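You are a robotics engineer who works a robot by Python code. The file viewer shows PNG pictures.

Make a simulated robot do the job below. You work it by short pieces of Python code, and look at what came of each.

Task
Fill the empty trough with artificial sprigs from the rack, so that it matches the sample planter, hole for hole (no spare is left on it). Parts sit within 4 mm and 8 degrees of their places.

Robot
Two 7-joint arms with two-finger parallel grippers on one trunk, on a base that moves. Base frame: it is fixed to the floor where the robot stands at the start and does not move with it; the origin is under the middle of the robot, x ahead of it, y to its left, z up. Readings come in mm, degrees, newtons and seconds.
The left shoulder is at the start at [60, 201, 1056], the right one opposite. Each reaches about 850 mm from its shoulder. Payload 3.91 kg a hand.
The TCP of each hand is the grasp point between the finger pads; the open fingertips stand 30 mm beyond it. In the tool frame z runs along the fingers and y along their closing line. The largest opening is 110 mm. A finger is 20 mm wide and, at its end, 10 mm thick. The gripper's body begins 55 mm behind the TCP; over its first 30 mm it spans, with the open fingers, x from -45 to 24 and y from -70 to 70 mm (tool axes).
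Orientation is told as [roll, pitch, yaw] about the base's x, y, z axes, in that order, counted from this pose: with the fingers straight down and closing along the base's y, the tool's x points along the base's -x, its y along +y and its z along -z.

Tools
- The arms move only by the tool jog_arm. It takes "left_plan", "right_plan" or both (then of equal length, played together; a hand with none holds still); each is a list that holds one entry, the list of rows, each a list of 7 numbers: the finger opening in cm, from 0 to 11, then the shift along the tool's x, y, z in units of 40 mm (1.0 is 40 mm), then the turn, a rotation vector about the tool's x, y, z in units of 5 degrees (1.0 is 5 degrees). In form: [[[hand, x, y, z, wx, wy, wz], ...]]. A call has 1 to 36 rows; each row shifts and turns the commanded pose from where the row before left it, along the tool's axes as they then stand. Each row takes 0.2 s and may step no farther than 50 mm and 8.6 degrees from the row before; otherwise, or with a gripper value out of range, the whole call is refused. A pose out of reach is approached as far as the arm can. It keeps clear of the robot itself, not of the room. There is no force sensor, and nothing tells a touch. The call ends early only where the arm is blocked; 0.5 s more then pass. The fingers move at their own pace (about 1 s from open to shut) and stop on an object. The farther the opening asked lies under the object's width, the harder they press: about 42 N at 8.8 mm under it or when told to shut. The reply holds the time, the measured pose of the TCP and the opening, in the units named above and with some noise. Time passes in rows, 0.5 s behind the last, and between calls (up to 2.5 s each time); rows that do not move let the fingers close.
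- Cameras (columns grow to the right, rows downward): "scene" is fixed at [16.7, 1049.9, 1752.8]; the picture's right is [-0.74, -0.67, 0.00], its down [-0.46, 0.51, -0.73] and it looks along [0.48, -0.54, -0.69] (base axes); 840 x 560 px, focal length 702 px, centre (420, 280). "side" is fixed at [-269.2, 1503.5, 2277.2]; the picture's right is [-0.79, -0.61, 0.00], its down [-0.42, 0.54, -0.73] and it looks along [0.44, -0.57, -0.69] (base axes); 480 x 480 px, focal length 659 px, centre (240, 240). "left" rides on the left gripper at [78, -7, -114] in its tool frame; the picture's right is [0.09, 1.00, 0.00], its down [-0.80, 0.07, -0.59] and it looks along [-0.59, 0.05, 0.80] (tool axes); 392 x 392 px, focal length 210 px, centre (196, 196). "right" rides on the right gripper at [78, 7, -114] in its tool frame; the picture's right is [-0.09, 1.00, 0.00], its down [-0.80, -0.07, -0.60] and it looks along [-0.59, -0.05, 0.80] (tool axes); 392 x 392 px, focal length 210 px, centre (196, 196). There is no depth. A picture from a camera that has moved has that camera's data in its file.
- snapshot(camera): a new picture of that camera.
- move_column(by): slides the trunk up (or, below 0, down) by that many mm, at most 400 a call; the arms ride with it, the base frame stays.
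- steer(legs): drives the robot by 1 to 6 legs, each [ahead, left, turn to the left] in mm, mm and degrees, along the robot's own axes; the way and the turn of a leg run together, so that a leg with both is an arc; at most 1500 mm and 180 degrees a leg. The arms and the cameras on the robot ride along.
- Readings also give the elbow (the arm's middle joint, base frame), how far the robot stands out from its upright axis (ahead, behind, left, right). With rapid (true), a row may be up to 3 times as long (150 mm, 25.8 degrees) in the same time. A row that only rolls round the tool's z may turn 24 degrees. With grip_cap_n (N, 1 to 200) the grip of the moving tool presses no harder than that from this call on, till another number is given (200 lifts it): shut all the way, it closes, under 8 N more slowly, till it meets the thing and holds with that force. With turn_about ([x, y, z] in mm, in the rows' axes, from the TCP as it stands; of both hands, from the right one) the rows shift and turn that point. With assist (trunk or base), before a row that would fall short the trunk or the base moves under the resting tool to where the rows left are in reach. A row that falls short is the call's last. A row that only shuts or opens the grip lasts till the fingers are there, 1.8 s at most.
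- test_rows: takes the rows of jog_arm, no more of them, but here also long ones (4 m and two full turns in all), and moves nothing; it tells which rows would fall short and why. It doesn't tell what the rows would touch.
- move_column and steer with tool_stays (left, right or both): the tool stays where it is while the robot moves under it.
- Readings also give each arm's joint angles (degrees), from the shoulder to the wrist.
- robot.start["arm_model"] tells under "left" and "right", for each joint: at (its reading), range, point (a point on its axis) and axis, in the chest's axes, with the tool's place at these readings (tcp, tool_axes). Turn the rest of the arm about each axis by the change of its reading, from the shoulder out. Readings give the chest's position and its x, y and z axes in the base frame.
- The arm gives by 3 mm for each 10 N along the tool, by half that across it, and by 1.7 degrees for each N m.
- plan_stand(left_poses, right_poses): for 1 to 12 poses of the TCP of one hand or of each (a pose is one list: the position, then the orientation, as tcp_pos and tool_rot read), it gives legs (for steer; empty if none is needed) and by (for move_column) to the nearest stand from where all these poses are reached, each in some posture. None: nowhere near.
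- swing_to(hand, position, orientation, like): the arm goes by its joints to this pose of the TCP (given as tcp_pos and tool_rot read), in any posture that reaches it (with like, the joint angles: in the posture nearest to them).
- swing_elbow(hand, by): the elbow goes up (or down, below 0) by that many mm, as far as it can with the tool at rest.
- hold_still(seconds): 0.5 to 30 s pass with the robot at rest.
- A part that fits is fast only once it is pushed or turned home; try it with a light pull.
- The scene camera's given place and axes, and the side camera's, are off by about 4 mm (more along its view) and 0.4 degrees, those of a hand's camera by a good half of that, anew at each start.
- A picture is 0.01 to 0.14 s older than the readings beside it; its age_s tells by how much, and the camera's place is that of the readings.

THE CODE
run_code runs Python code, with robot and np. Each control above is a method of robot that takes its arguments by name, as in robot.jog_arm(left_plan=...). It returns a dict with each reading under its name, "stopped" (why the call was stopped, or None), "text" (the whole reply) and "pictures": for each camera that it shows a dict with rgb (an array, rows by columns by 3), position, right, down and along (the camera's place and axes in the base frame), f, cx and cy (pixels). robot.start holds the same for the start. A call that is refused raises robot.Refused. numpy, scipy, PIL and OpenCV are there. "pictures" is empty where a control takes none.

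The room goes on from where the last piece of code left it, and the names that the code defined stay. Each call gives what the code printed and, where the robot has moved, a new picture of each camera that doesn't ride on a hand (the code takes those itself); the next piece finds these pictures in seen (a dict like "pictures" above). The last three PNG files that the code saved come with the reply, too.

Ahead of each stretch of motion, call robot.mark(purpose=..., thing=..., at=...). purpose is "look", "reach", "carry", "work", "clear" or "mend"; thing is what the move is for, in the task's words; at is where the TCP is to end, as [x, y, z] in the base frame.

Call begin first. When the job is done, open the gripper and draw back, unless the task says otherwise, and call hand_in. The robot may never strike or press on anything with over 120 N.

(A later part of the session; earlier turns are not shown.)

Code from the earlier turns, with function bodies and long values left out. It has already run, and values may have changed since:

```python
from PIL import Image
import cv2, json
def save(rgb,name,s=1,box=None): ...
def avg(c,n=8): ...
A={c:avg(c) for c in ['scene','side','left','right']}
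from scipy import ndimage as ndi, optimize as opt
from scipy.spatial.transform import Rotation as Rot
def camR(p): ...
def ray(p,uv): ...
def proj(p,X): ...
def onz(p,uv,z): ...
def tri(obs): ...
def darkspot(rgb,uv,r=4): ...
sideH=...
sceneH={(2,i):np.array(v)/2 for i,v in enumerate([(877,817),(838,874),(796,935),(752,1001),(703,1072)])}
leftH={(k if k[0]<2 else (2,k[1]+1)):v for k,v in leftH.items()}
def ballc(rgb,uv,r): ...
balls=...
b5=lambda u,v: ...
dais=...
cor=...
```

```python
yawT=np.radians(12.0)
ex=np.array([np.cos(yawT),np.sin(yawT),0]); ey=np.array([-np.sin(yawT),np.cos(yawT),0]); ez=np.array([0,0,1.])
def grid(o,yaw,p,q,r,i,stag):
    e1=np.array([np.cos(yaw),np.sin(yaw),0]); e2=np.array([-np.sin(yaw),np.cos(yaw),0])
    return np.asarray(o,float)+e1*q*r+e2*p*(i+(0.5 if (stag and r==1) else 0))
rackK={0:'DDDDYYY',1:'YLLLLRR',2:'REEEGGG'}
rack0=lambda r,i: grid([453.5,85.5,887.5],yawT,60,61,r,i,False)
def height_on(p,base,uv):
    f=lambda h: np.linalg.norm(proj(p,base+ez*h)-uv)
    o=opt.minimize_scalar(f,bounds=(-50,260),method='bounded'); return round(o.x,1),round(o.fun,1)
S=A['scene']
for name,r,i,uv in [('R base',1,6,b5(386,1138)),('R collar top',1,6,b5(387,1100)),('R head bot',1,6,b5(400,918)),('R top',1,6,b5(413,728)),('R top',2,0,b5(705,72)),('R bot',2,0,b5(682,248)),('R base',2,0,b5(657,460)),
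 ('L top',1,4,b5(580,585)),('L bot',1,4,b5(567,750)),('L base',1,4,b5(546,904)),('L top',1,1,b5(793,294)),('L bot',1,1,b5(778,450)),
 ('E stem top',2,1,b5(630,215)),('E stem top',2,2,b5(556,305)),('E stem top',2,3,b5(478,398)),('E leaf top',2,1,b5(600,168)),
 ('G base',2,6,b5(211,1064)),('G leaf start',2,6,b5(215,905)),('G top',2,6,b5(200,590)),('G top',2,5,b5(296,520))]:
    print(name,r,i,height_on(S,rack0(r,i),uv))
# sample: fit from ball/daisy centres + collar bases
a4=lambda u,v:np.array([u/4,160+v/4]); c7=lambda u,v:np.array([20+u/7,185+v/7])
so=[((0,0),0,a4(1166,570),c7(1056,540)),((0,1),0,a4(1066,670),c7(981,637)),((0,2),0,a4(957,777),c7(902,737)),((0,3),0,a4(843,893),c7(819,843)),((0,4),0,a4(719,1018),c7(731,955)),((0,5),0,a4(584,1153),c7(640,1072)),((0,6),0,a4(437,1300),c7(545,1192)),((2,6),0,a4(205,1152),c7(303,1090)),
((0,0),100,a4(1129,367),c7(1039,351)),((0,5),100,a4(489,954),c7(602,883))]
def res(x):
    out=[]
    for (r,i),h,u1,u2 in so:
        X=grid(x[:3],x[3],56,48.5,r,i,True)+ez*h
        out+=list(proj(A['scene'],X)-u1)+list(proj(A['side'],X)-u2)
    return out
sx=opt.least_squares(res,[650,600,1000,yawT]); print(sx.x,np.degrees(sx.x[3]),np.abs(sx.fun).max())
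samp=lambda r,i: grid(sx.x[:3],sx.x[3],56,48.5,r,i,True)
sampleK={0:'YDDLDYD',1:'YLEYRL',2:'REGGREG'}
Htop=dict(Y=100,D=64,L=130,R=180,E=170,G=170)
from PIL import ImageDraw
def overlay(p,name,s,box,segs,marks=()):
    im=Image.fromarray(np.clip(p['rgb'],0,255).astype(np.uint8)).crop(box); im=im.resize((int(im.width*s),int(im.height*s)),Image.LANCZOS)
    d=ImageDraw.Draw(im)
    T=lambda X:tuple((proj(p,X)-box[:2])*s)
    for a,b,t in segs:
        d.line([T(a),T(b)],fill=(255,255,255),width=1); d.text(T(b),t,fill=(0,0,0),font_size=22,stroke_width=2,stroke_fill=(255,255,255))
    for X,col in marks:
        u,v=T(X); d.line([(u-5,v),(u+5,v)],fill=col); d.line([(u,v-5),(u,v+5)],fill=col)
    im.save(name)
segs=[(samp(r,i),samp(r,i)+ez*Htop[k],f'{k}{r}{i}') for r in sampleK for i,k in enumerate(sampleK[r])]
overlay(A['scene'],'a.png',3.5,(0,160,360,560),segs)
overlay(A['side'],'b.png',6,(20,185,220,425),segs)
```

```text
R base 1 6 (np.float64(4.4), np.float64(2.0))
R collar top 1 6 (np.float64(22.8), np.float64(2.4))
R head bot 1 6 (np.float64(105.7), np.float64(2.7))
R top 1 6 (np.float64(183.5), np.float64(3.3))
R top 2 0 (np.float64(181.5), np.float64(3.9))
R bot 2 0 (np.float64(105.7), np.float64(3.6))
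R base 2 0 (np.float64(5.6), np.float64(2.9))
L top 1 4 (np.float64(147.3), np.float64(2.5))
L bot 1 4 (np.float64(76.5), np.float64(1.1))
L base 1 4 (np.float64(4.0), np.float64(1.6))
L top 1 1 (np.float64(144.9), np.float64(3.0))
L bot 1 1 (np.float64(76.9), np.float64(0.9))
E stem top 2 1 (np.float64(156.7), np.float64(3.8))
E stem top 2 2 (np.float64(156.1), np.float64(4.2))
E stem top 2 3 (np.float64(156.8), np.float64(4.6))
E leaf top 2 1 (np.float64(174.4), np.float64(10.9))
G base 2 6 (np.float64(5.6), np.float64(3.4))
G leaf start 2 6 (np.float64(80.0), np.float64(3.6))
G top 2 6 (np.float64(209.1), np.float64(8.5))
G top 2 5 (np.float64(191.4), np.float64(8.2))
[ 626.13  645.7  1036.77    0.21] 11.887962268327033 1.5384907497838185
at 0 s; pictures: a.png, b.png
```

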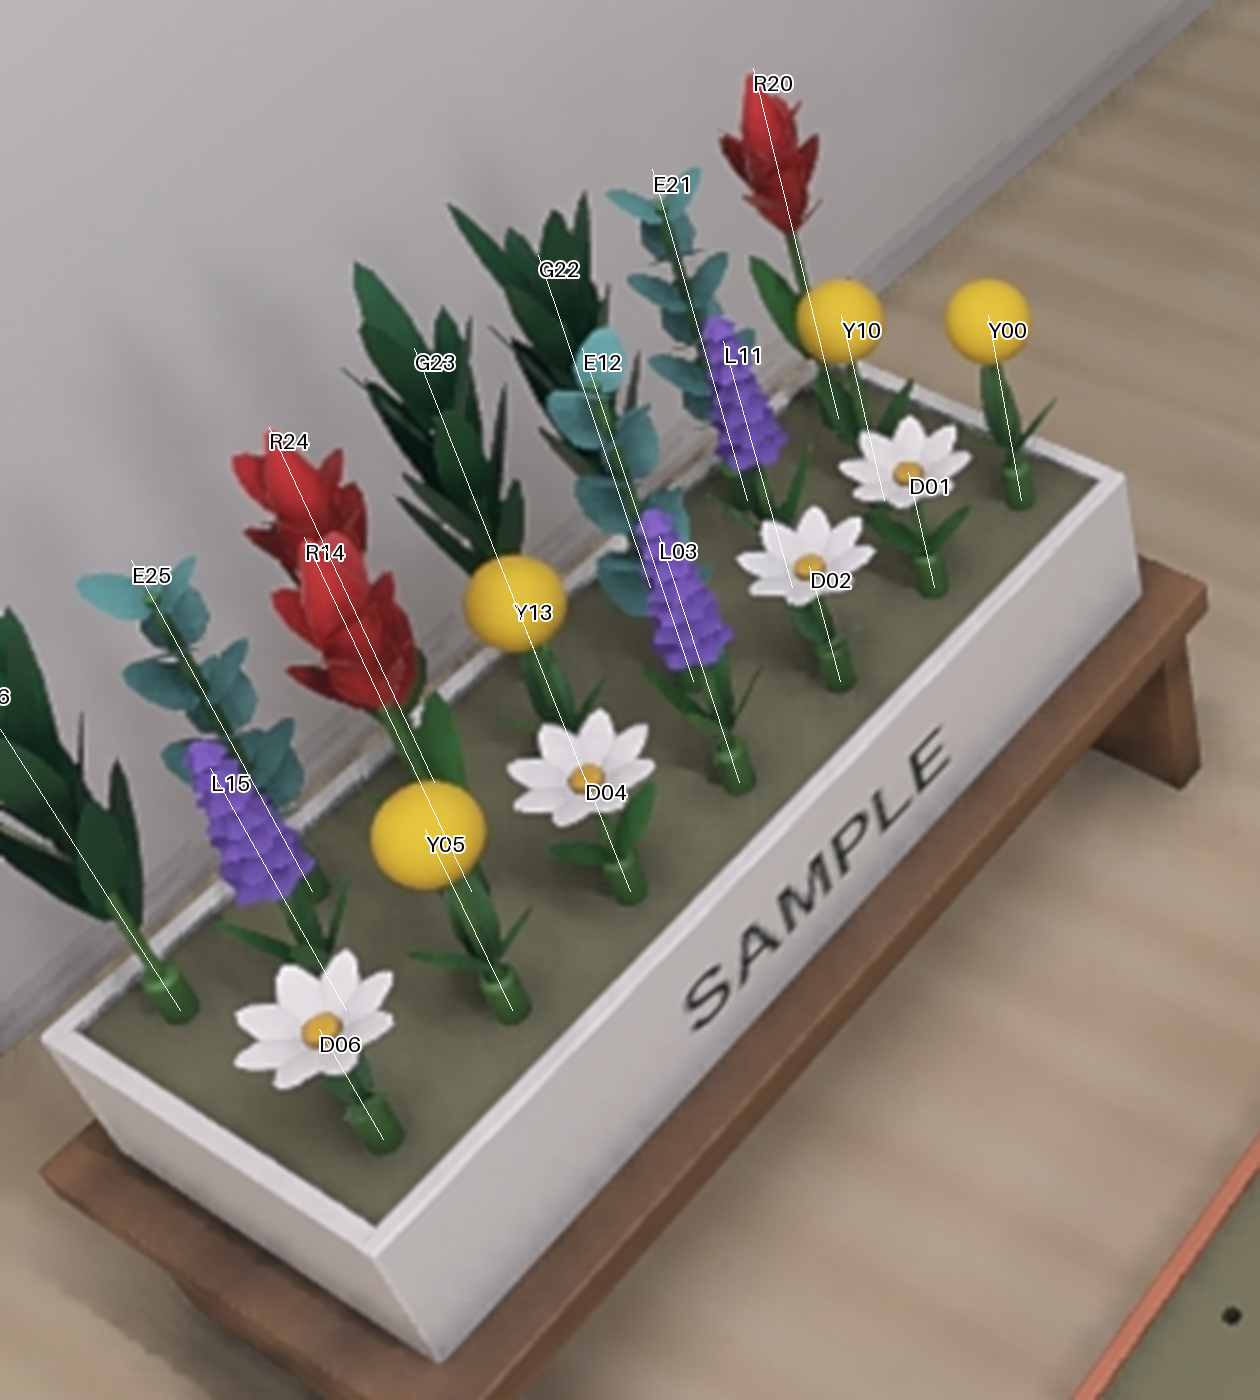

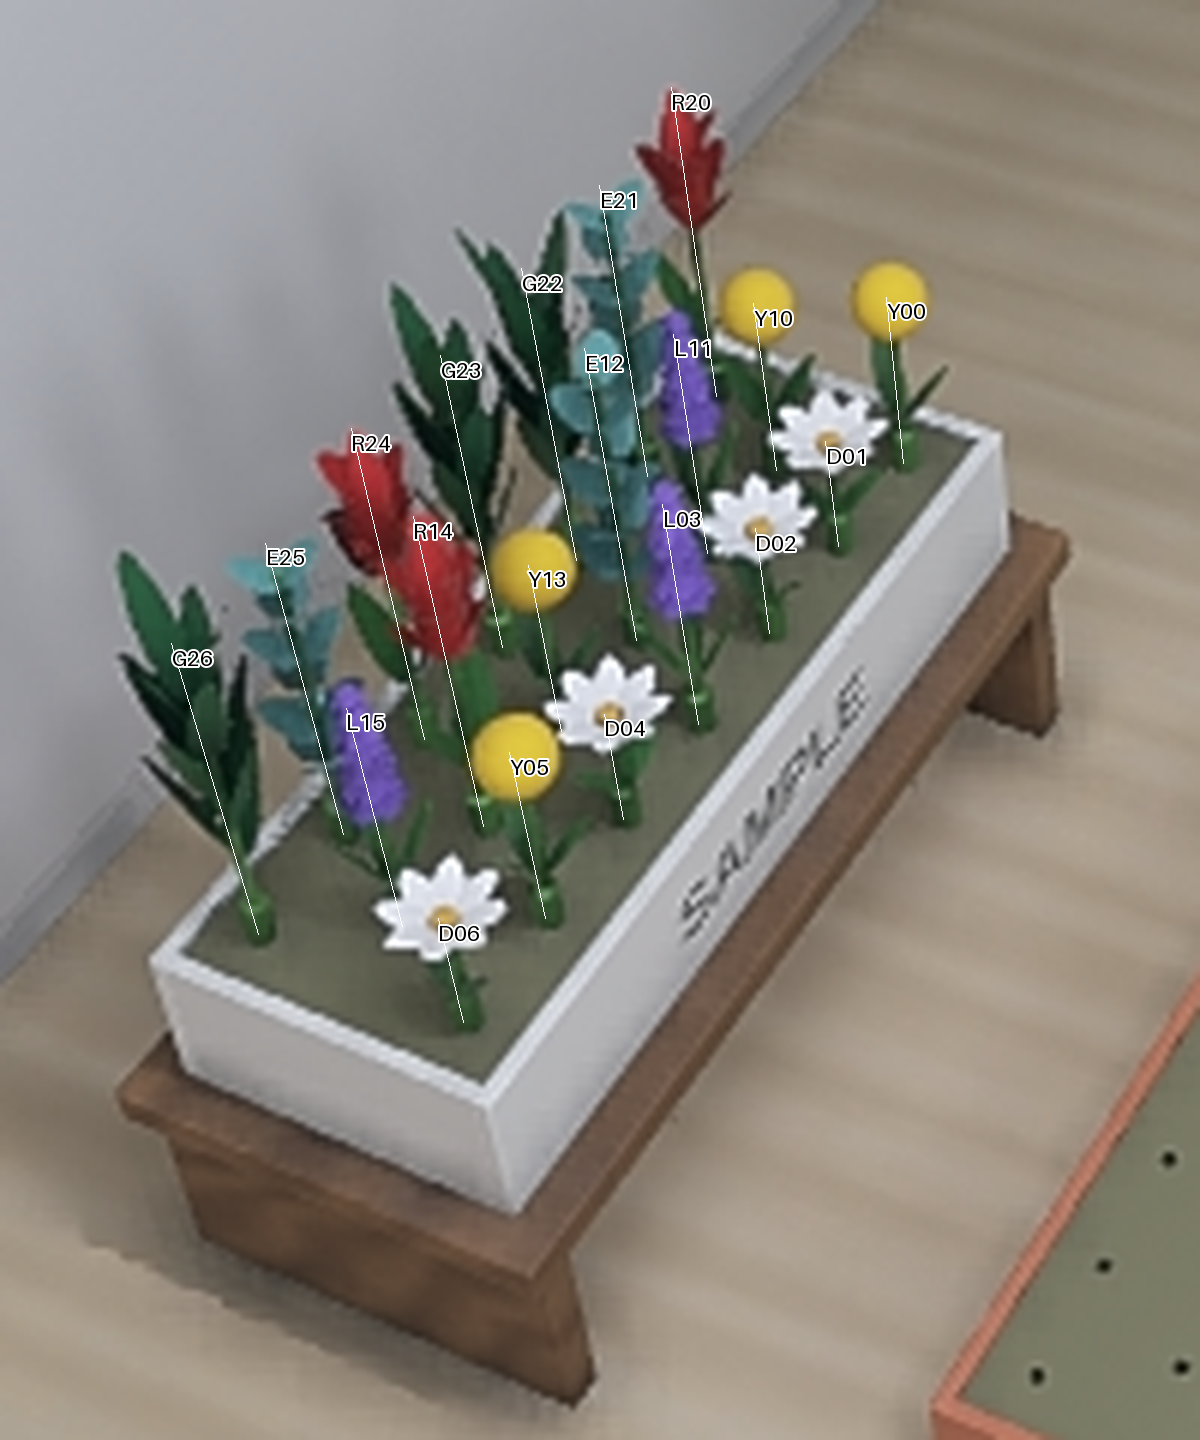

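```python
uvz=lambda X:np.array([X@ex,X@ey,X[2]])
Sd=A['side']
print('leg',uvz(onz(Sd,np.array([1034,1074])/3,0)),uvz(onz(S,np.array([1170,912])/2,0)))
print('wall',uvz(onz(Sd,np.array([1100,983])/3,0)),uvz(onz(S,np.array([1260,840])/2,0)))
print('far leg',uvz(onz(A['left'],np.array([678,98])/2,0)))
print('table',[uvz(onz(Sd,np.array(p)/3,851)) for p in [(1168,601),(760,1440),(603,440),(0,1392),(0,1115)]])
print('stand',[uvz(onz(Sd,np.array(p)/3,851)) for p in [(350,1258),(585,922)]])
print('base',[onz(Sd,np.array(p)/3,20) for p in [(1062,1245),(1100,1330),(1290,1440)]])
print('chest',[onz(Sd,np.array(p)/3,z) for p in [(1210,915),(1440,1055)] for z in (750,800,850)])
R0=np.array([[-1,0,0],[0,1,0],[0,0,-1.]])
def Rrpy(rpy): return Rot.from_euler('xyz',rpy,degrees=True).as_matrix()@R0
def rpyR(R): return Rot.from_matrix(R@R0.T).as_euler('xyz',degrees=True)
# forward kinematics from the arm model
def fk(hand,q):
    m=robot.start['arm_model'][hand]
    R=np.eye(3);t=np.zeros(3);pts=[]
    for j in range(7):
        a=np.array(m['axis'][j]);a/=np.linalg.norm(a);p=np.array(m['point'][j])
        pts.append(R@p+t)
        Rj=Rot.from_rotvec(a*np.radians(q[j]-m['at'][j])).as_matrix()
        t=t+R@(p-Rj@p);R=R@Rj
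    return R@np.array(m['tcp'])+t,R@np.array(m['tool_axes']).T,pts
trough0=lambda r,i: grid([308.5,554.5,914],yawT,56,48.5,r,i,True)
rot=[0,-15,12]
poses=[list(rack0(2,0)+ez*135)+rot,list(rack0(2,0)+ez*220)+rot,list(rack0(0,0)+ez*66)+rot,list(rack0(0,6)+ez*100)+rot,list(trough0(0,0)+ez*100)+rot,list(trough0(0,6)+ez*66)+rot,list(trough0(2,6)+ez*150)+rot,list(trough0(2,6)+ez*210+ex*70)+rot]
poses=[[float(v) for v in p] for p in poses]
r=robot.plan_stand(left_poses=poses); print(r['text'])
for i in range(3): print(robot.snapshot(camera='left')['pictures']['left']['position'])
```

```text
leg [ 380.92 -181.26    0.  ] [ 379.42 -179.11    0.  ]
wall [ 347.58 -378.93    0.  ] [ 305.89 -364.53    0.  ]
far leg [ 381.11 1029.52   -0.  ]
table [array([ 335.85, -225.18,  851.  ]), array([331.98, 869.87, 851.  ]), array([1052.32, -222.86,  851.  ]), array([ 876.95, 1089.19,  851.  ]), array([1049.72,  887.16,  851.  ])]
stand [array([698.6 , 873.46, 851.  ]), array([698.25, 474.  , 851.  ])]
base [array([234.29, 127.59,  20.  ]), array([134.64, 203.47,  20.  ]), array([-118.18,  190.95,   20.  ])]
chest [array([147.92, 149.19, 750.  ]), array([134.26, 193.53, 800.  ]), array([120.61, 237.87, 850.  ]), array([-108.03,  173.55,  750.  ]), array([-113.3 ,  217.09,  800.  ]), array([-118.58,  260.64,  850.  ])]
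legs: [[-75.0, 375.0, 0.0], [0.0, 0.0, -60.0]]
by: 0.0
[ 189.4  349.1 1325.3]
[ 189.4  349.1 1325.3]
[ 189.4  349.1 1325.3]
at 0 s; pictures: scene, side
```

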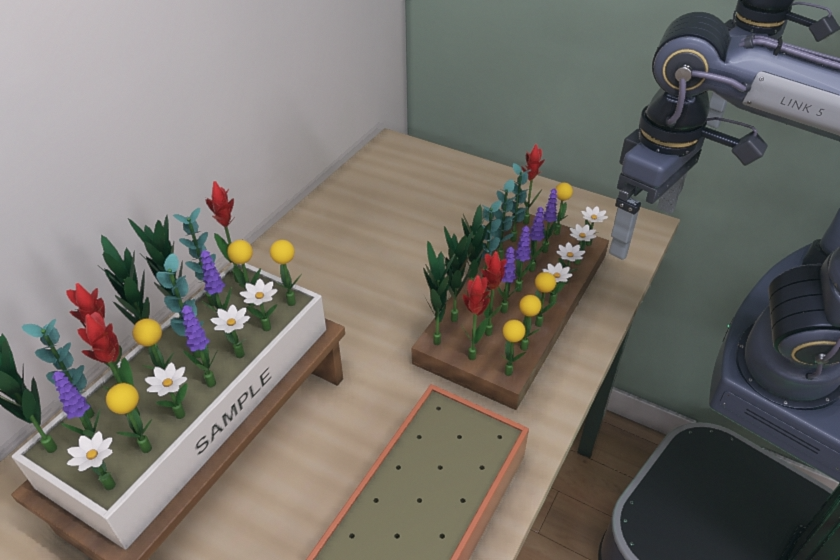

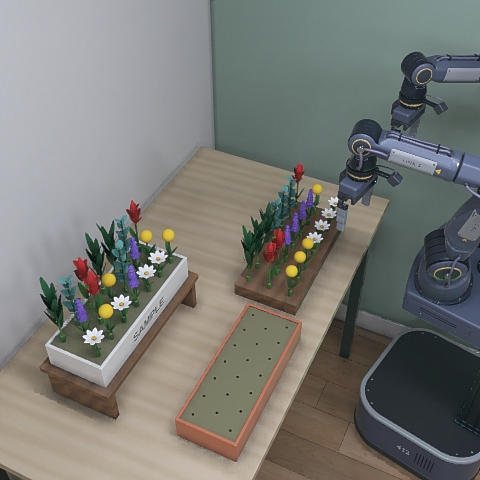

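```python
rng=np.array(robot.start['arm_model']['left']['range'])
def ik(hand,p,R,q0,chest,Rc,w=0.02,qpref=None):
    pl=Rc.T@(p-chest);Rl=Rc.T@R
    rg=np.array(robot.start['arm_model'][hand]['range'])
    qp=q0 if qpref is None else qpref
    def f(q):
        t,Rr,_=fk(hand,q)
        return np.r_[t-pl,Rot.from_matrix(Rr@Rl.T).as_rotvec()*300,w*(q-qp)]
    o=opt.least_squares(f,np.clip(q0,rg[:,0]+1,rg[:,1]-1),bounds=(rg[:,0],rg[:,1]))
    return o.x,np.linalg.norm(o.fun[:6])
UV=lambda u,v,z=0:ex*u+ey*v+ez*z
Rg=Rrpy([0,-15,12])
tests=[('rk20',rack0(2,0)+ez*135),('rk20up',rack0(2,0)+ez*210),('rk00',rack0(0,0)+ez*66),('rk06',rack0(0,6)+ez*100),('tr00',trough0(0,0)+ez*100),('tr02',trough0(0,2)+ez*66),('tr06',trough0(0,6)+ez*66),('tr26',trough0(2,6)+ez*150),('tr26b',trough0(2,6)+ez*200+ex*70)]
for hd,su,sv,dz in [(-35,170,375,0),(-50,170,375,0),(-50,150,375,60)]:
    Rc=Rot.from_euler('z',hd,degrees=True).as_matrix()
    base=UV(su,sv)-Rc@np.array([60,201,0]); chest=base+ez*(1056+dz)
    print('heading',hd,'base',base,'right hand uv',uvz(base+Rc@np.array([307,26,0])))
    q=np.array([30.5,-17.6,16.3,93.9,-14.6,97.6,-17.3])
    q0=q.copy()
    for n,p in [tests[3]]+tests:
        q,e=ik('left',p,Rg,q,chest,Rc)
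        t,_,pts=fk('left',q)
        print('  ',n,q.round(0),round(e,1),'elbow',uvz(chest+Rc@pts[3]).round(0))
```

```text
heading -35 base [-76.12 271.92   0.  ] right hand uv [210.47  75.01   0.  ]
   rk06 [ 46. -11.  14. 131. -30.  38.  34.] 0.0 elbow [ 192.  456. 1384.]
   rk20 [ -1.  44.   9.  63. -41.  71.  66.] 0.0 elbow [ 387.  258. 1287.]
   rk20up [ -4.  42.  10.  54. -39.  82.  61.] 0.0 elbow [ 375.  260. 1298.]
   rk00 [ -9.  41.   8.  89. -46.  58.  88.] 0.0 elbow [ 357.  253. 1310.]
   rk06 [  5. -11. -22. 131. -41.  42.  45.] 0.0 elbow [ 204.  496. 1370.]
   tr00 [ 10. -35. -35. 131. -42.  54.  19.] 0.0 elbow [  86.  559. 1327.]
   tr02 [  2. -42. -61. 122. -50.  53.   1.] 0.0 elbow [  75.  594. 1296.]
   tr06 [-17. -56. -79.  81. -55.  71. -30.] 0.0 elbow [  90.  667. 1207.]
   tr26 [-35. -47. -81.  59. -53.  84. -28.] 0.0 elbow [ 188.  669. 1223.]
   tr26b [-58. -44. -88.  33. -58.  95. -32.] 0.0 elbow [ 283.  651. 1215.]
heading -50 base [-104.22  318.91    0.  ] right hand uv [131.44  74.75   0.  ]
   rk06 [ 55. -14.   7. 131. -25.  36.  30.] 0.0 elbow [ 189.  440. 1388.]
   rk20 [ 10.  39.   4.  63. -37.  70.  64.] 0.0 elbow [ 378.  252. 1292.]
   rk20up [  8.  37.   5.  54. -36.  81.  60.] 0.0 elbow [ 367.  255. 1302.]
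   rk00 [  1.  35.   2.  89. -43.  56.  86.] 0.0 elbow [ 347.  249. 1314.]
   rk06 [ 13. -16. -27. 131. -42.  43.  46.] 0.0 elbow [ 206.  501. 1368.]
   tr00 [ 19. -41. -38. 131. -44.  56.  21.] 0.0 elbow [  86.  570. 1320.]
   tr02 [ 13. -49. -61. 122. -53.  55.   4.] 0.0 elbow [  70.  606. 1283.]
   tr06 [ -3. -62. -77.  81. -57.  73. -29.] 0.0 elbow [  88.  671. 1199.]
   tr26 [-19. -52. -77.  59. -54.  84. -27.] 0.0 elbow [ 187.  671. 1220.]
   tr26b [-40. -48. -83.  33. -58.  95. -32.] 0.0 elbow [ 283.  651. 1215.]
heading -50 base [-123.79  314.75    0.  ] right hand uv [111.44  74.75   0.  ]
   rk06 [ 51.  -2.  -1. 131. -38.  24.  41.] 0.0 elbow [ 242.  432. 1436.]
   rk20 [ 13.  44.   2.  64. -37.  63.  64.] 0.0 elbow [ 374.  237. 1328.]
   rk20up [ 11.  40.   3.  57. -35.  73.  60.] 0.0 elbow [ 362.  247. 1346.]
   rk00 [  3.  42.  -2.  88. -44.  48.  86.] 0.0 elbow [ 340.  221. 1349.]
   rk06 [ 24.  -2. -27. 131. -40.  24.  43.] 0.0 elbow [ 243.  437. 1435.]
   tr00 [ 22. -25. -50. 134. -39.  33.  13.] 0.0 elbow [ 137.  518. 1423.]
   tr02 [  5. -36. -82. 123. -48.  35.  -1.] 0.0 elbow [ 125.  588. 1378.]
   tr06 [ -8. -57. -93.  82. -49.  59. -32.] 0.0 elbow [ 104.  671. 1274.]
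   tr26 [-23. -50. -92.  62. -46.  73. -30.] 0.0 elbow [ 187.  667. 1284.]
   tr26b [-42. -49. -96.  39. -48.  85. -31.] 0.0 elbow [ 267.  653. 1269.]
at 0 s; pictures: none, as the robot has not moved
```

```python
hd=-45.; th=np.radians(hd)
Rc=Rot.from_euler('z',hd,degrees=True).as_matrix()
base=UV(160,380)-Rc@np.array([60,201,0]); d=base[:2]-np.array([-0.3,1.8])
V=np.array([[np.sin(th)/th,-(1-np.cos(th))/th],[(1-np.cos(th))/th,np.sin(th)/th]])
al=np.linalg.solve(V,d); print(base,al)
tcp_end=base+Rc@np.array([268,354,1212.5])
robot.mark(purpose='reach',thing='daisy sprig in the rack',at=[float(v) for v in tcp_end])
r=robot.steer(legs=[[float(al[0]),float(al[1]),hd]]); print(r['text'])
last=r
V1={c:avg(c,6) for c in ['left','right']}
save(np.hstack([V1['left']['rgb'],V1['right']['rgb']]),'hands.png',2)
```

```text
[-107.06  305.26    0.  ] [-220.38  245.77]
time_s: 2.7
left_tcp_pos: [333.5, 366.6, 1212.7]
left_tool_rot: [-0.2, 0.0, -44.6]
left_opening: 110.3
left_joint angles: [30.5, -17.5, 16.3, 93.7, -14.6, 97.7, -17.4]
left_elbow: [58.4, 509.0, 1376.0]
right_tcp_pos: [128.6, 103.5, 1226.4]
right_tool_rot: [-0.1, 0.1, -44.5]
right_opening: 110.2
right_joint angles: [-60.0, 19.6, -8.0, 78.3, -9.6, 98.2, 52.0]
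right_elbow: [-177.8, 63.8, 1388.1]
trunk travel left (down, up): [-500.0, 90.0]
robot x, y, heading: [-111.1, 298.2, -44.5]
stands out: [360.0, 287.0, 427.0, 295.0]
chest position: [-106.9, 302.1, 1055.5]
chest axes: [[0.7132, -0.701, -0.0006], [0.701, 0.7132, -0.0008], [0.001, 0.0001, 1.0]]
at 3 s; pictures: scene, side, hands.png
```

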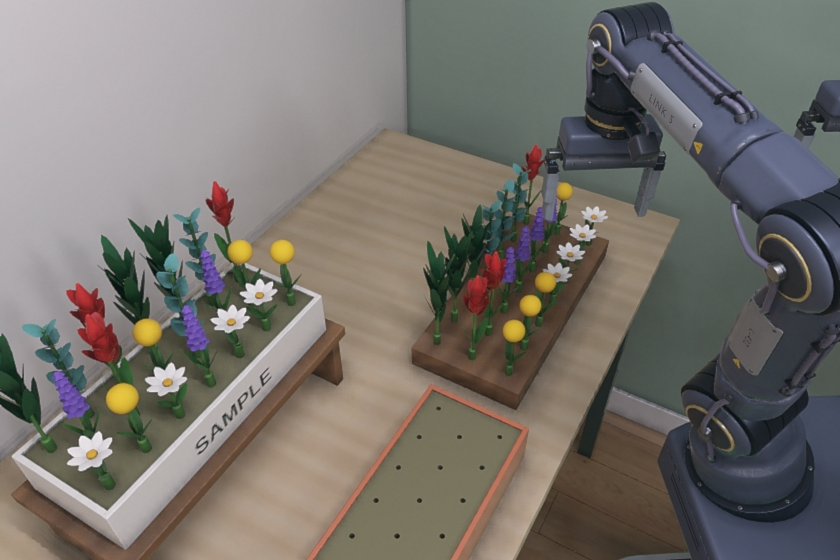

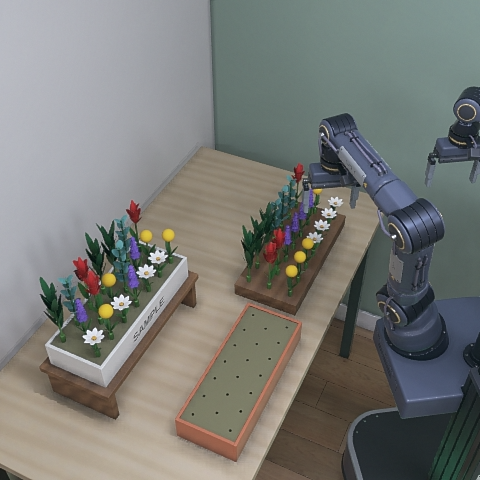

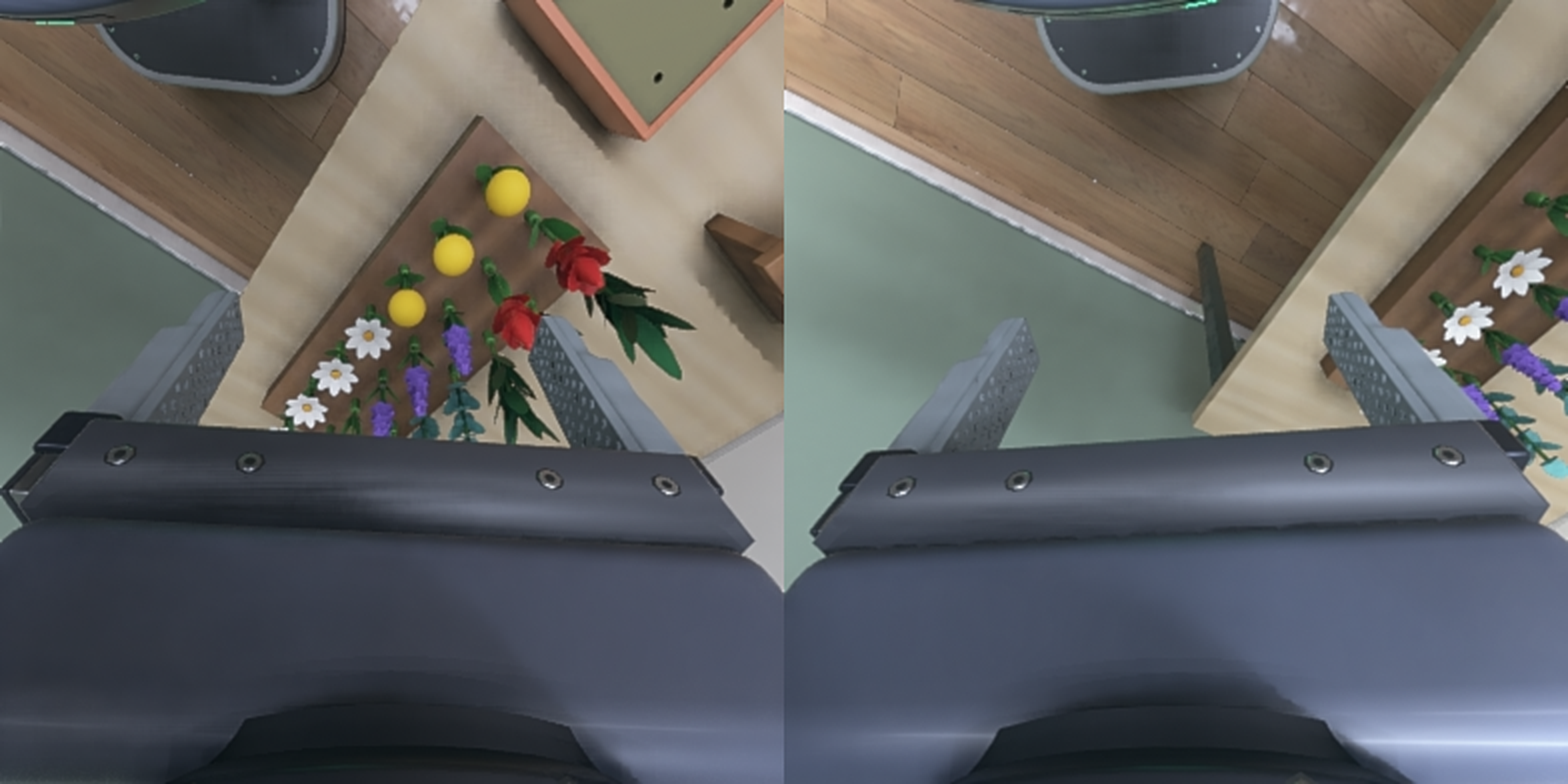

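```python
def orangec(rgb,uv,r=5):
    a=np.asarray(rgb,float); x,y=int(uv[0]),int(uv[1]); x0,y0=max(x-r,0),max(y-r,0)
    w=a[y0:y+r+1,x0:x+r+1]
    s=(w[...,0]-w[...,2])*(w[...,0]>w[...,1]); s=np.clip(s-0.45*s.max(),0,None)
    yy,xx=np.mgrid[0:w.shape[0],0:w.shape[1]]
    return np.array([x0+.5+(s*xx).sum()/s.sum(),y0+.5+(s*yy).sum()/s.sum()])
PICS=[] ; OBS=[]   # (pic index, key, uv, sigma)
def addpic(p,cam): PICS.append((cam,p)); return len(PICS)-1
iS,iD,iL,iR=[addpic(A[c],c) for c in ['scene','side','left','right']]
idx=dict(scene=iS,side=iD,left=iL,right=iR)
for c,H in [('side',sideH),('scene',sceneH),('left',leftH)]:
    for k,uv in H.items():
        if c=='left' and uv[0]>384: continue
        OBS.append((idx[c],('T',)+k,uv,0.2))
for k,(r_,i_) in {'Y6':(0,6),'Y5':(0,5),'Y4':(0,4),'Ym':(1,0)}.items():
    for c,uv in balls[k].items(): OBS.append((idx[c],('H',r_,i_),uv,0.3))
for i_,uv in [(0,b5(995,435)),(1,b5(936,525)),(2,b5(875,622))]:
    OBS.append((iS,('H',0,i_),orangec(A['scene']['rgb'],uv),0.4))
OBS.append((iL,('H',0,3),orangec(A['left']['rgb'],dais['D3']['left']),0.4))
for i_ in (0,1,3): OBS.append((iR,('H',0,i_),orangec(A['right']['rgb'],dais[f'D{i_}']['right'],4),0.4))
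i1=addpic(V1['left'],'left')
for i_,uv in [(6,(254,96)),(5,(226.5,128)),(4,(203.5,154))]: OBS.append((i1,('H',0,i_),ballc(V1['left']['rgb'],uv,16)[0],0.3))
for i_,uv in [(3,(184.5,167.5)),(2,(168,187)),(1,(153,204))]: OBS.append((i1,('H',0,i_),orangec(V1['left']['rgb'],uv,4),0.4))
OBS.append((i1,('T',0,0),darkspot(V1['left']['rgb'],(329,39),5)[0],0.2))
cams=['scene','side','left','right']
def corrected(p,mount,dp=None):
    R=camR(p); pos=np.array(p['position'],float)+mount[:3]@R
    R=Rot.from_rotvec(np.radians(mount[3:6])).as_matrix()@R
    if dp is not None:
        pos=pos+dp[:3]; R=R@Rot.from_rotvec(np.radians(dp[3:6])).as_matrix()
    q=dict(p); q.update(position=pos,right=R[0],down=R[1],along=R[2]); return q
def projR(pos,R,p,X,k1=0.):
    q=(X-pos)@R.T; n=q[...,:2]/q[...,2:]; n=n*(1+k1*(n**2).sum(-1,keepdims=True))
    return n*p['f']+np.array([p['cx'],p['cy']])
def unpack(x):
    M={c:x[6*i:6*i+6] for i,c in enumerate(cams)}
    return M,x[24:30],x[30:36],x[36:40],x[40:82].reshape(3,7,2),x[82:].reshape(-1,6)
def keypt(k,T,K,E,dev):
    if k[0]=='T': return grid(T[:3],np.radians(T[3]),T[4],T[5],k[1],k[2],True)
    b=grid(K[:3],np.radians(K[3]),K[4],K[5],k[1],k[2],False)
    if k[0]=='K': return b
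    if k[0]=='H': return b+ez*(E[0] if rackK[k[1]][k[2]]=='Y' else E[1])+np.r_[dev[k[1],k[2]],0]
def bres(x,detail=False):
    M,T,K,E,dev,DP=unpack(x)
    C=[corrected(p,M[c],DP[i] if c in('left','right') else None) for i,(c,p) in enumerate(PICS)]
    CR=[(q['position'],np.array([q['right'],q['down'],q['along']])) for q in C]
    out=[(projR(*CR[i],C[i],keypt(k,T,K,E,dev),E[2] if PICS[i][0] in('left','right') else 0)-uv)/s for i,k,uv,s in OBS]
    if detail: return np.array(out)*np.array([o[3] for o in OBS])[:,None]
    pr=[M['scene']/[4,4,6,.4,.4,.4],M['side']/[4,4,6,.4,.4,.4],M['left']/[2.4,2.4,3,.25,.25,.25],M['right']/[2.4,2.4,3,.25,.25,.25],
        (E[:2]-[100,64])/2,E[2:]/[0.01,1],(K[4:]-[60,60])/[1,2],dev.ravel()/0.7,(DP/[.7,.7,.7,.08,.08,.08]).ravel()]
    return np.concatenate([np.ravel(out)]+pr)
X0=np.r_[np.zeros(24),[308.5,554.5,914,12,56,48.5],[453.5,85.5,887.5,12,60,60],[100,64,0,0],np.zeros(42)]
def bundle(show=True):
    global X0,MNT,TG,KG,EX,DEV,DPS
    x=np.r_[X0,np.zeros(82+6*len(PICS)-len(X0))]
    o=opt.least_squares(bres,x,loss='soft_l1',f_scale=2); X0=o.x
    MNT,TG,KG,EX,DEV,DPS=unpack(o.x)
    sd=np.sqrt(np.diag(np.linalg.inv(o.jac.T@o.jac)))
    if show:
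        e=bres(o.x,True); print('rms',np.sqrt((e**2).mean()),'max',np.abs(e).max())
        for c in cams: print(c,MNT[c])
        print('left sd',sd[12:18]); print('T',TG,sd[24:30]); print('K',KG,sd[30:36]); print('E',EX,EX[2],sd[38]); print(DEV[0].T,DEV[1,0])
bundle()
```

```text
rms 5.1511955286082625 max 47.2498570337948
scene [ 0.69  1.9   4.36 -0.01  0.17 -0.1 ]
side [-1.51  0.27 -0.21  0.06  0.08 -0.09]
left [0.45 3.38 1.31 0.19 0.2  0.2 ]
right [-1.43  1.64  1.85  0.17  0.15  0.08]
left sd [1.62 2.03 2.09 0.2  0.19 0.2 ]
T [313.04 555.63 910.03  12.    56.18  49.05] [1.72 1.75 2.87 0.17 0.19 0.19]
K [459.14  84.1  883.87  12.29  60.3   61.67] [2.2  1.94 3.24 0.22 0.27 0.99]
E [99.92 64.08 -0.01 -0.  ] -0.011587777076571448 0.00406770487875986
[[-0.44  0.07  0.25  0.32 -0.37 -0.14  0.11]
 [-0.06 -0.02 -0.13 -0.28  0.51  0.01 -0.12]] [0.17 0.12]
at 3 s; pictures: none, as the robot has not moved
```

```python
i,k,uv,s=OBS[-1]; OBS[-1]=(i,('T',2,0),uv,s)
bundle()
e=bres(X0,True)
print([(PICS[o[0]][0],o[1],ee.round(2)) for o,ee in zip(OBS,e) if np.abs(ee).max()>0.45])
print(DPS[2:])
rack=lambda r,i: keypt(('K',r,i),TG,KG,EX,DEV)
trough=lambda r,i: keypt(('T',r,i),TG,KG,EX,DEV)
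save(V1['left']['rgb'],'a.png',5,(110,0,392,230))
im=avg('scene',4)
save(im['rgb'],'b.png',6,(520,60,700,260))
```

```text
rms 0.06576349148803065 max 0.2232079483492555
scene [ 0.46  2.44  3.15  0.11  0.2  -0.  ]
side [-1.07  0.43 -0.12  0.15  0.11 -0.  ]
left [ 0.55  1.6   0.34  0.2  -0.06 -0.18]
right [-0.15  0.81  0.29  0.09 -0.    0.08]
left sd [1.51 1.72 1.95 0.18 0.16 0.15]
T [310.81 558.89 910.77  12.04  56.04  49.01] [1.49 1.5  2.7  0.16 0.18 0.18]
K [457.72  87.29 882.92  12.21  60.16  62.01] [1.91 1.73 3.06 0.21 0.26 0.99]
E [99.89 64.11 -0.    0.  ] -0.0005402425967630498 0.0032012678566414278
[[-0.28 -0.06  0.17  0.25 -0.33 -0.1   0.14]
 [-0.08  0.03 -0.14 -0.24  0.32 -0.01 -0.02]] [0.19 0.15]
[]
[[-0.06  0.23  0.04 -0.03  0.    0.  ]
 [ 0.06 -0.02  0.03  0.01  0.01 -0.01]
 [ 0.   -0.25  0.02  0.02  0.    0.01]]
at 3 s; pictures: a.png, b.png
```

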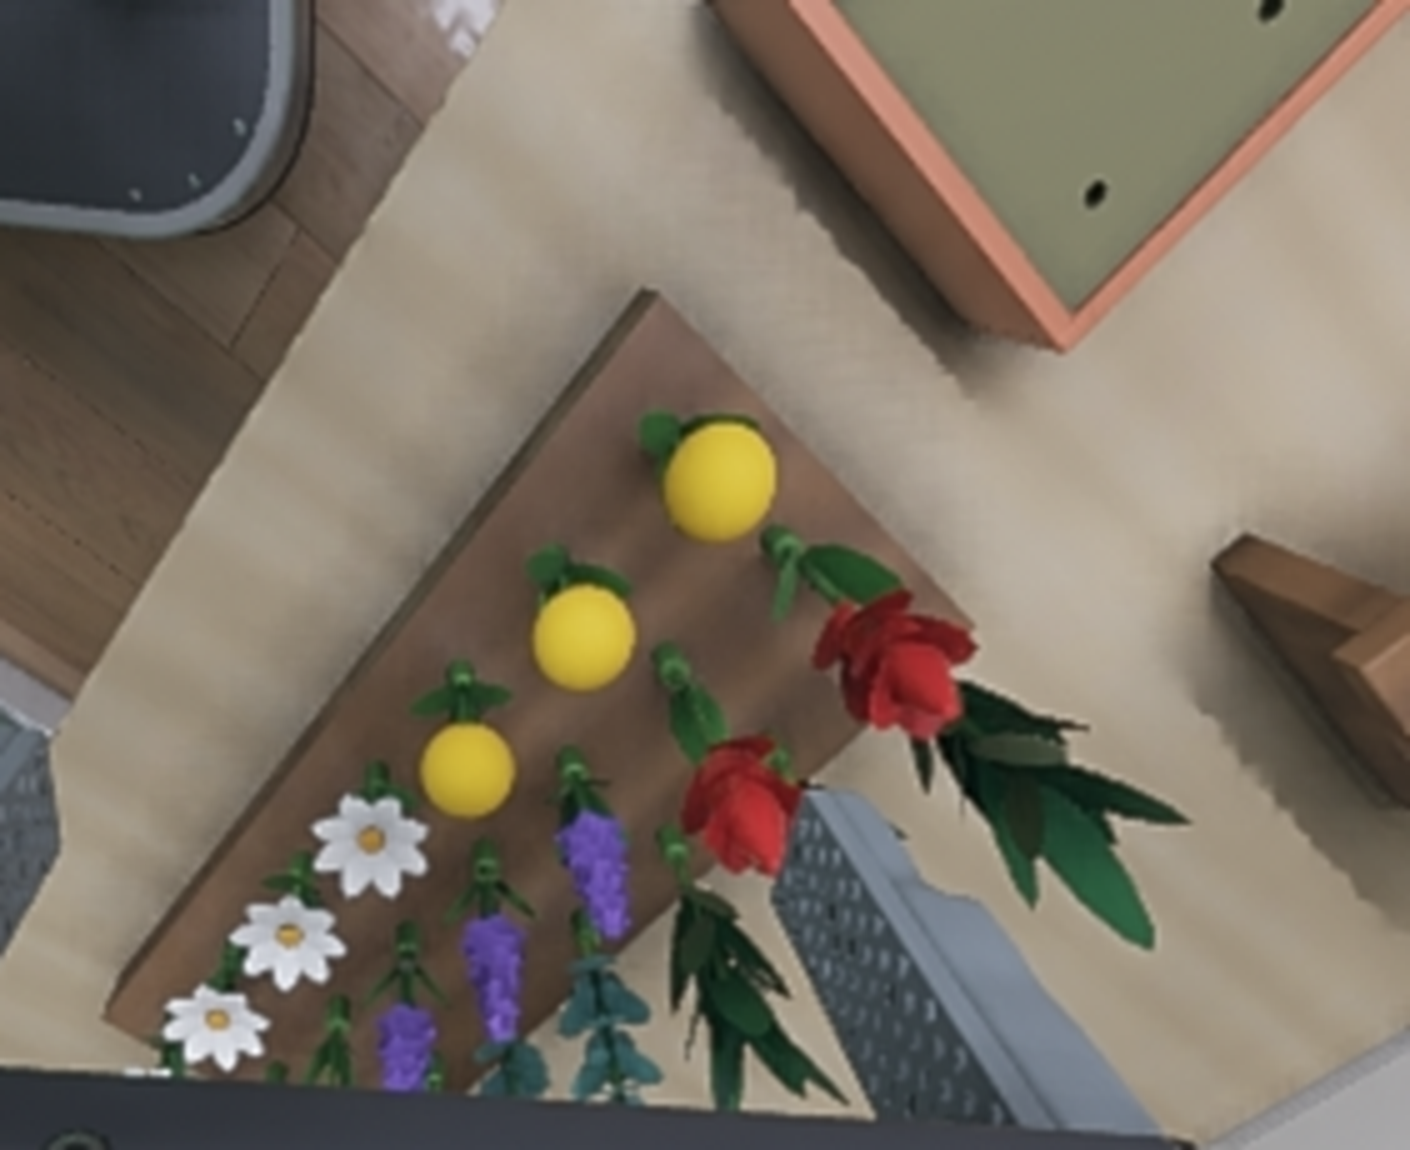

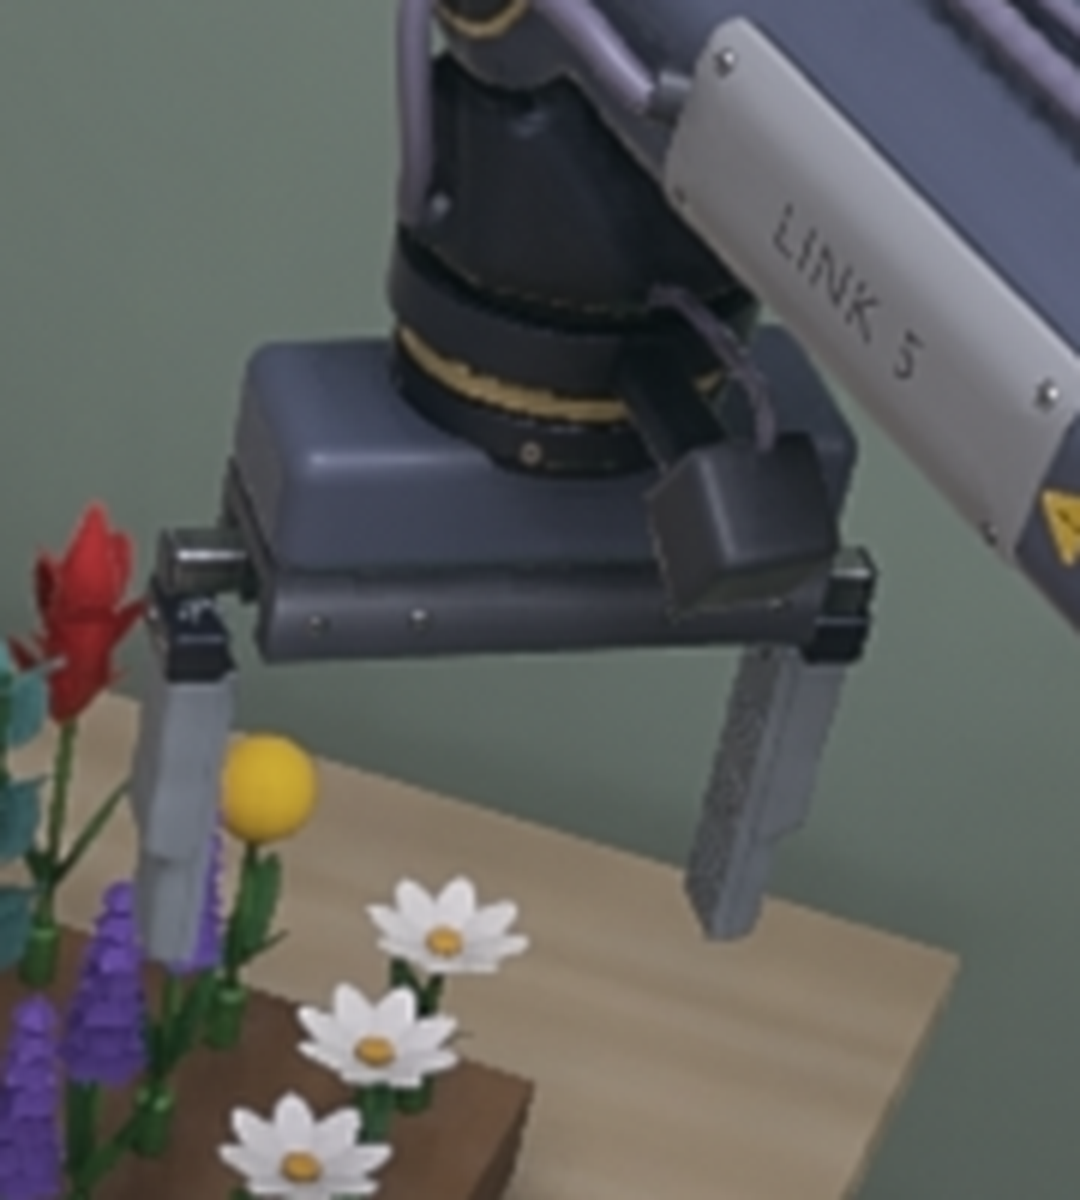

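```python
# camera pose in tool frame as told (mean over readings)
def toolpose(r,h='left'): return np.array(r[h+'_tcp_pos'],float),Rrpy(r[h+'_tool_rot'])
for rr,p in [(robot.start,A['left']),(last,V1['left'])]:
    t,R=toolpose(rr); print(R.T@(p['position']-t)); print(np.round(camR(p)@R,4).tolist())
t,R=toolpose(robot.start)
CAM_R=camR(A['left'])@R
pt=dict(A['left']); pt.update(position=np.array([78,-7,-114.]),right=CAM_R[0],down=CAM_R[1],along=CAM_R[2])
mk=[(np.array([x,s*y,z]),(255,0,0) if y<60 else (0,255,0)) for x in(-10,10) for s in(-1,1) for y in(55,65) for z in(30,)]
mk+=[(np.array([x,s*55,z]),(255,255,0)) for x in(-10,10) for s in(-1,1) for z in(0,-30)]
mk+=[(np.array([24,s*y,-55]),(0,255,255)) for s in(-1,1) for y in(0,30,60)]
pc=corrected(pt,MNT['left'])
pc['rgb']=V1['left']['rgb']; overlay(pc,'a.png',10,(60,130,140,230),[],mk)
pc['rgb']=A['left']['rgb']; overlay(pc,'b.png',10,(255,140,345,240),[],mk)
```

```text
[  78.9   -5.7 -112.8]
[[0.087, 0.9962, 0.0012], [-0.8016, 0.0707, -0.5937], [-0.5915, 0.0507, 0.8047]]
[  78.48   -8.68 -112.67]
[[0.0885, 0.9961, -0.0027], [-0.8028, 0.0698, -0.5922], [-0.5897, 0.0546, 0.8058]]
at 3 s; pictures: a.png, b.png
```

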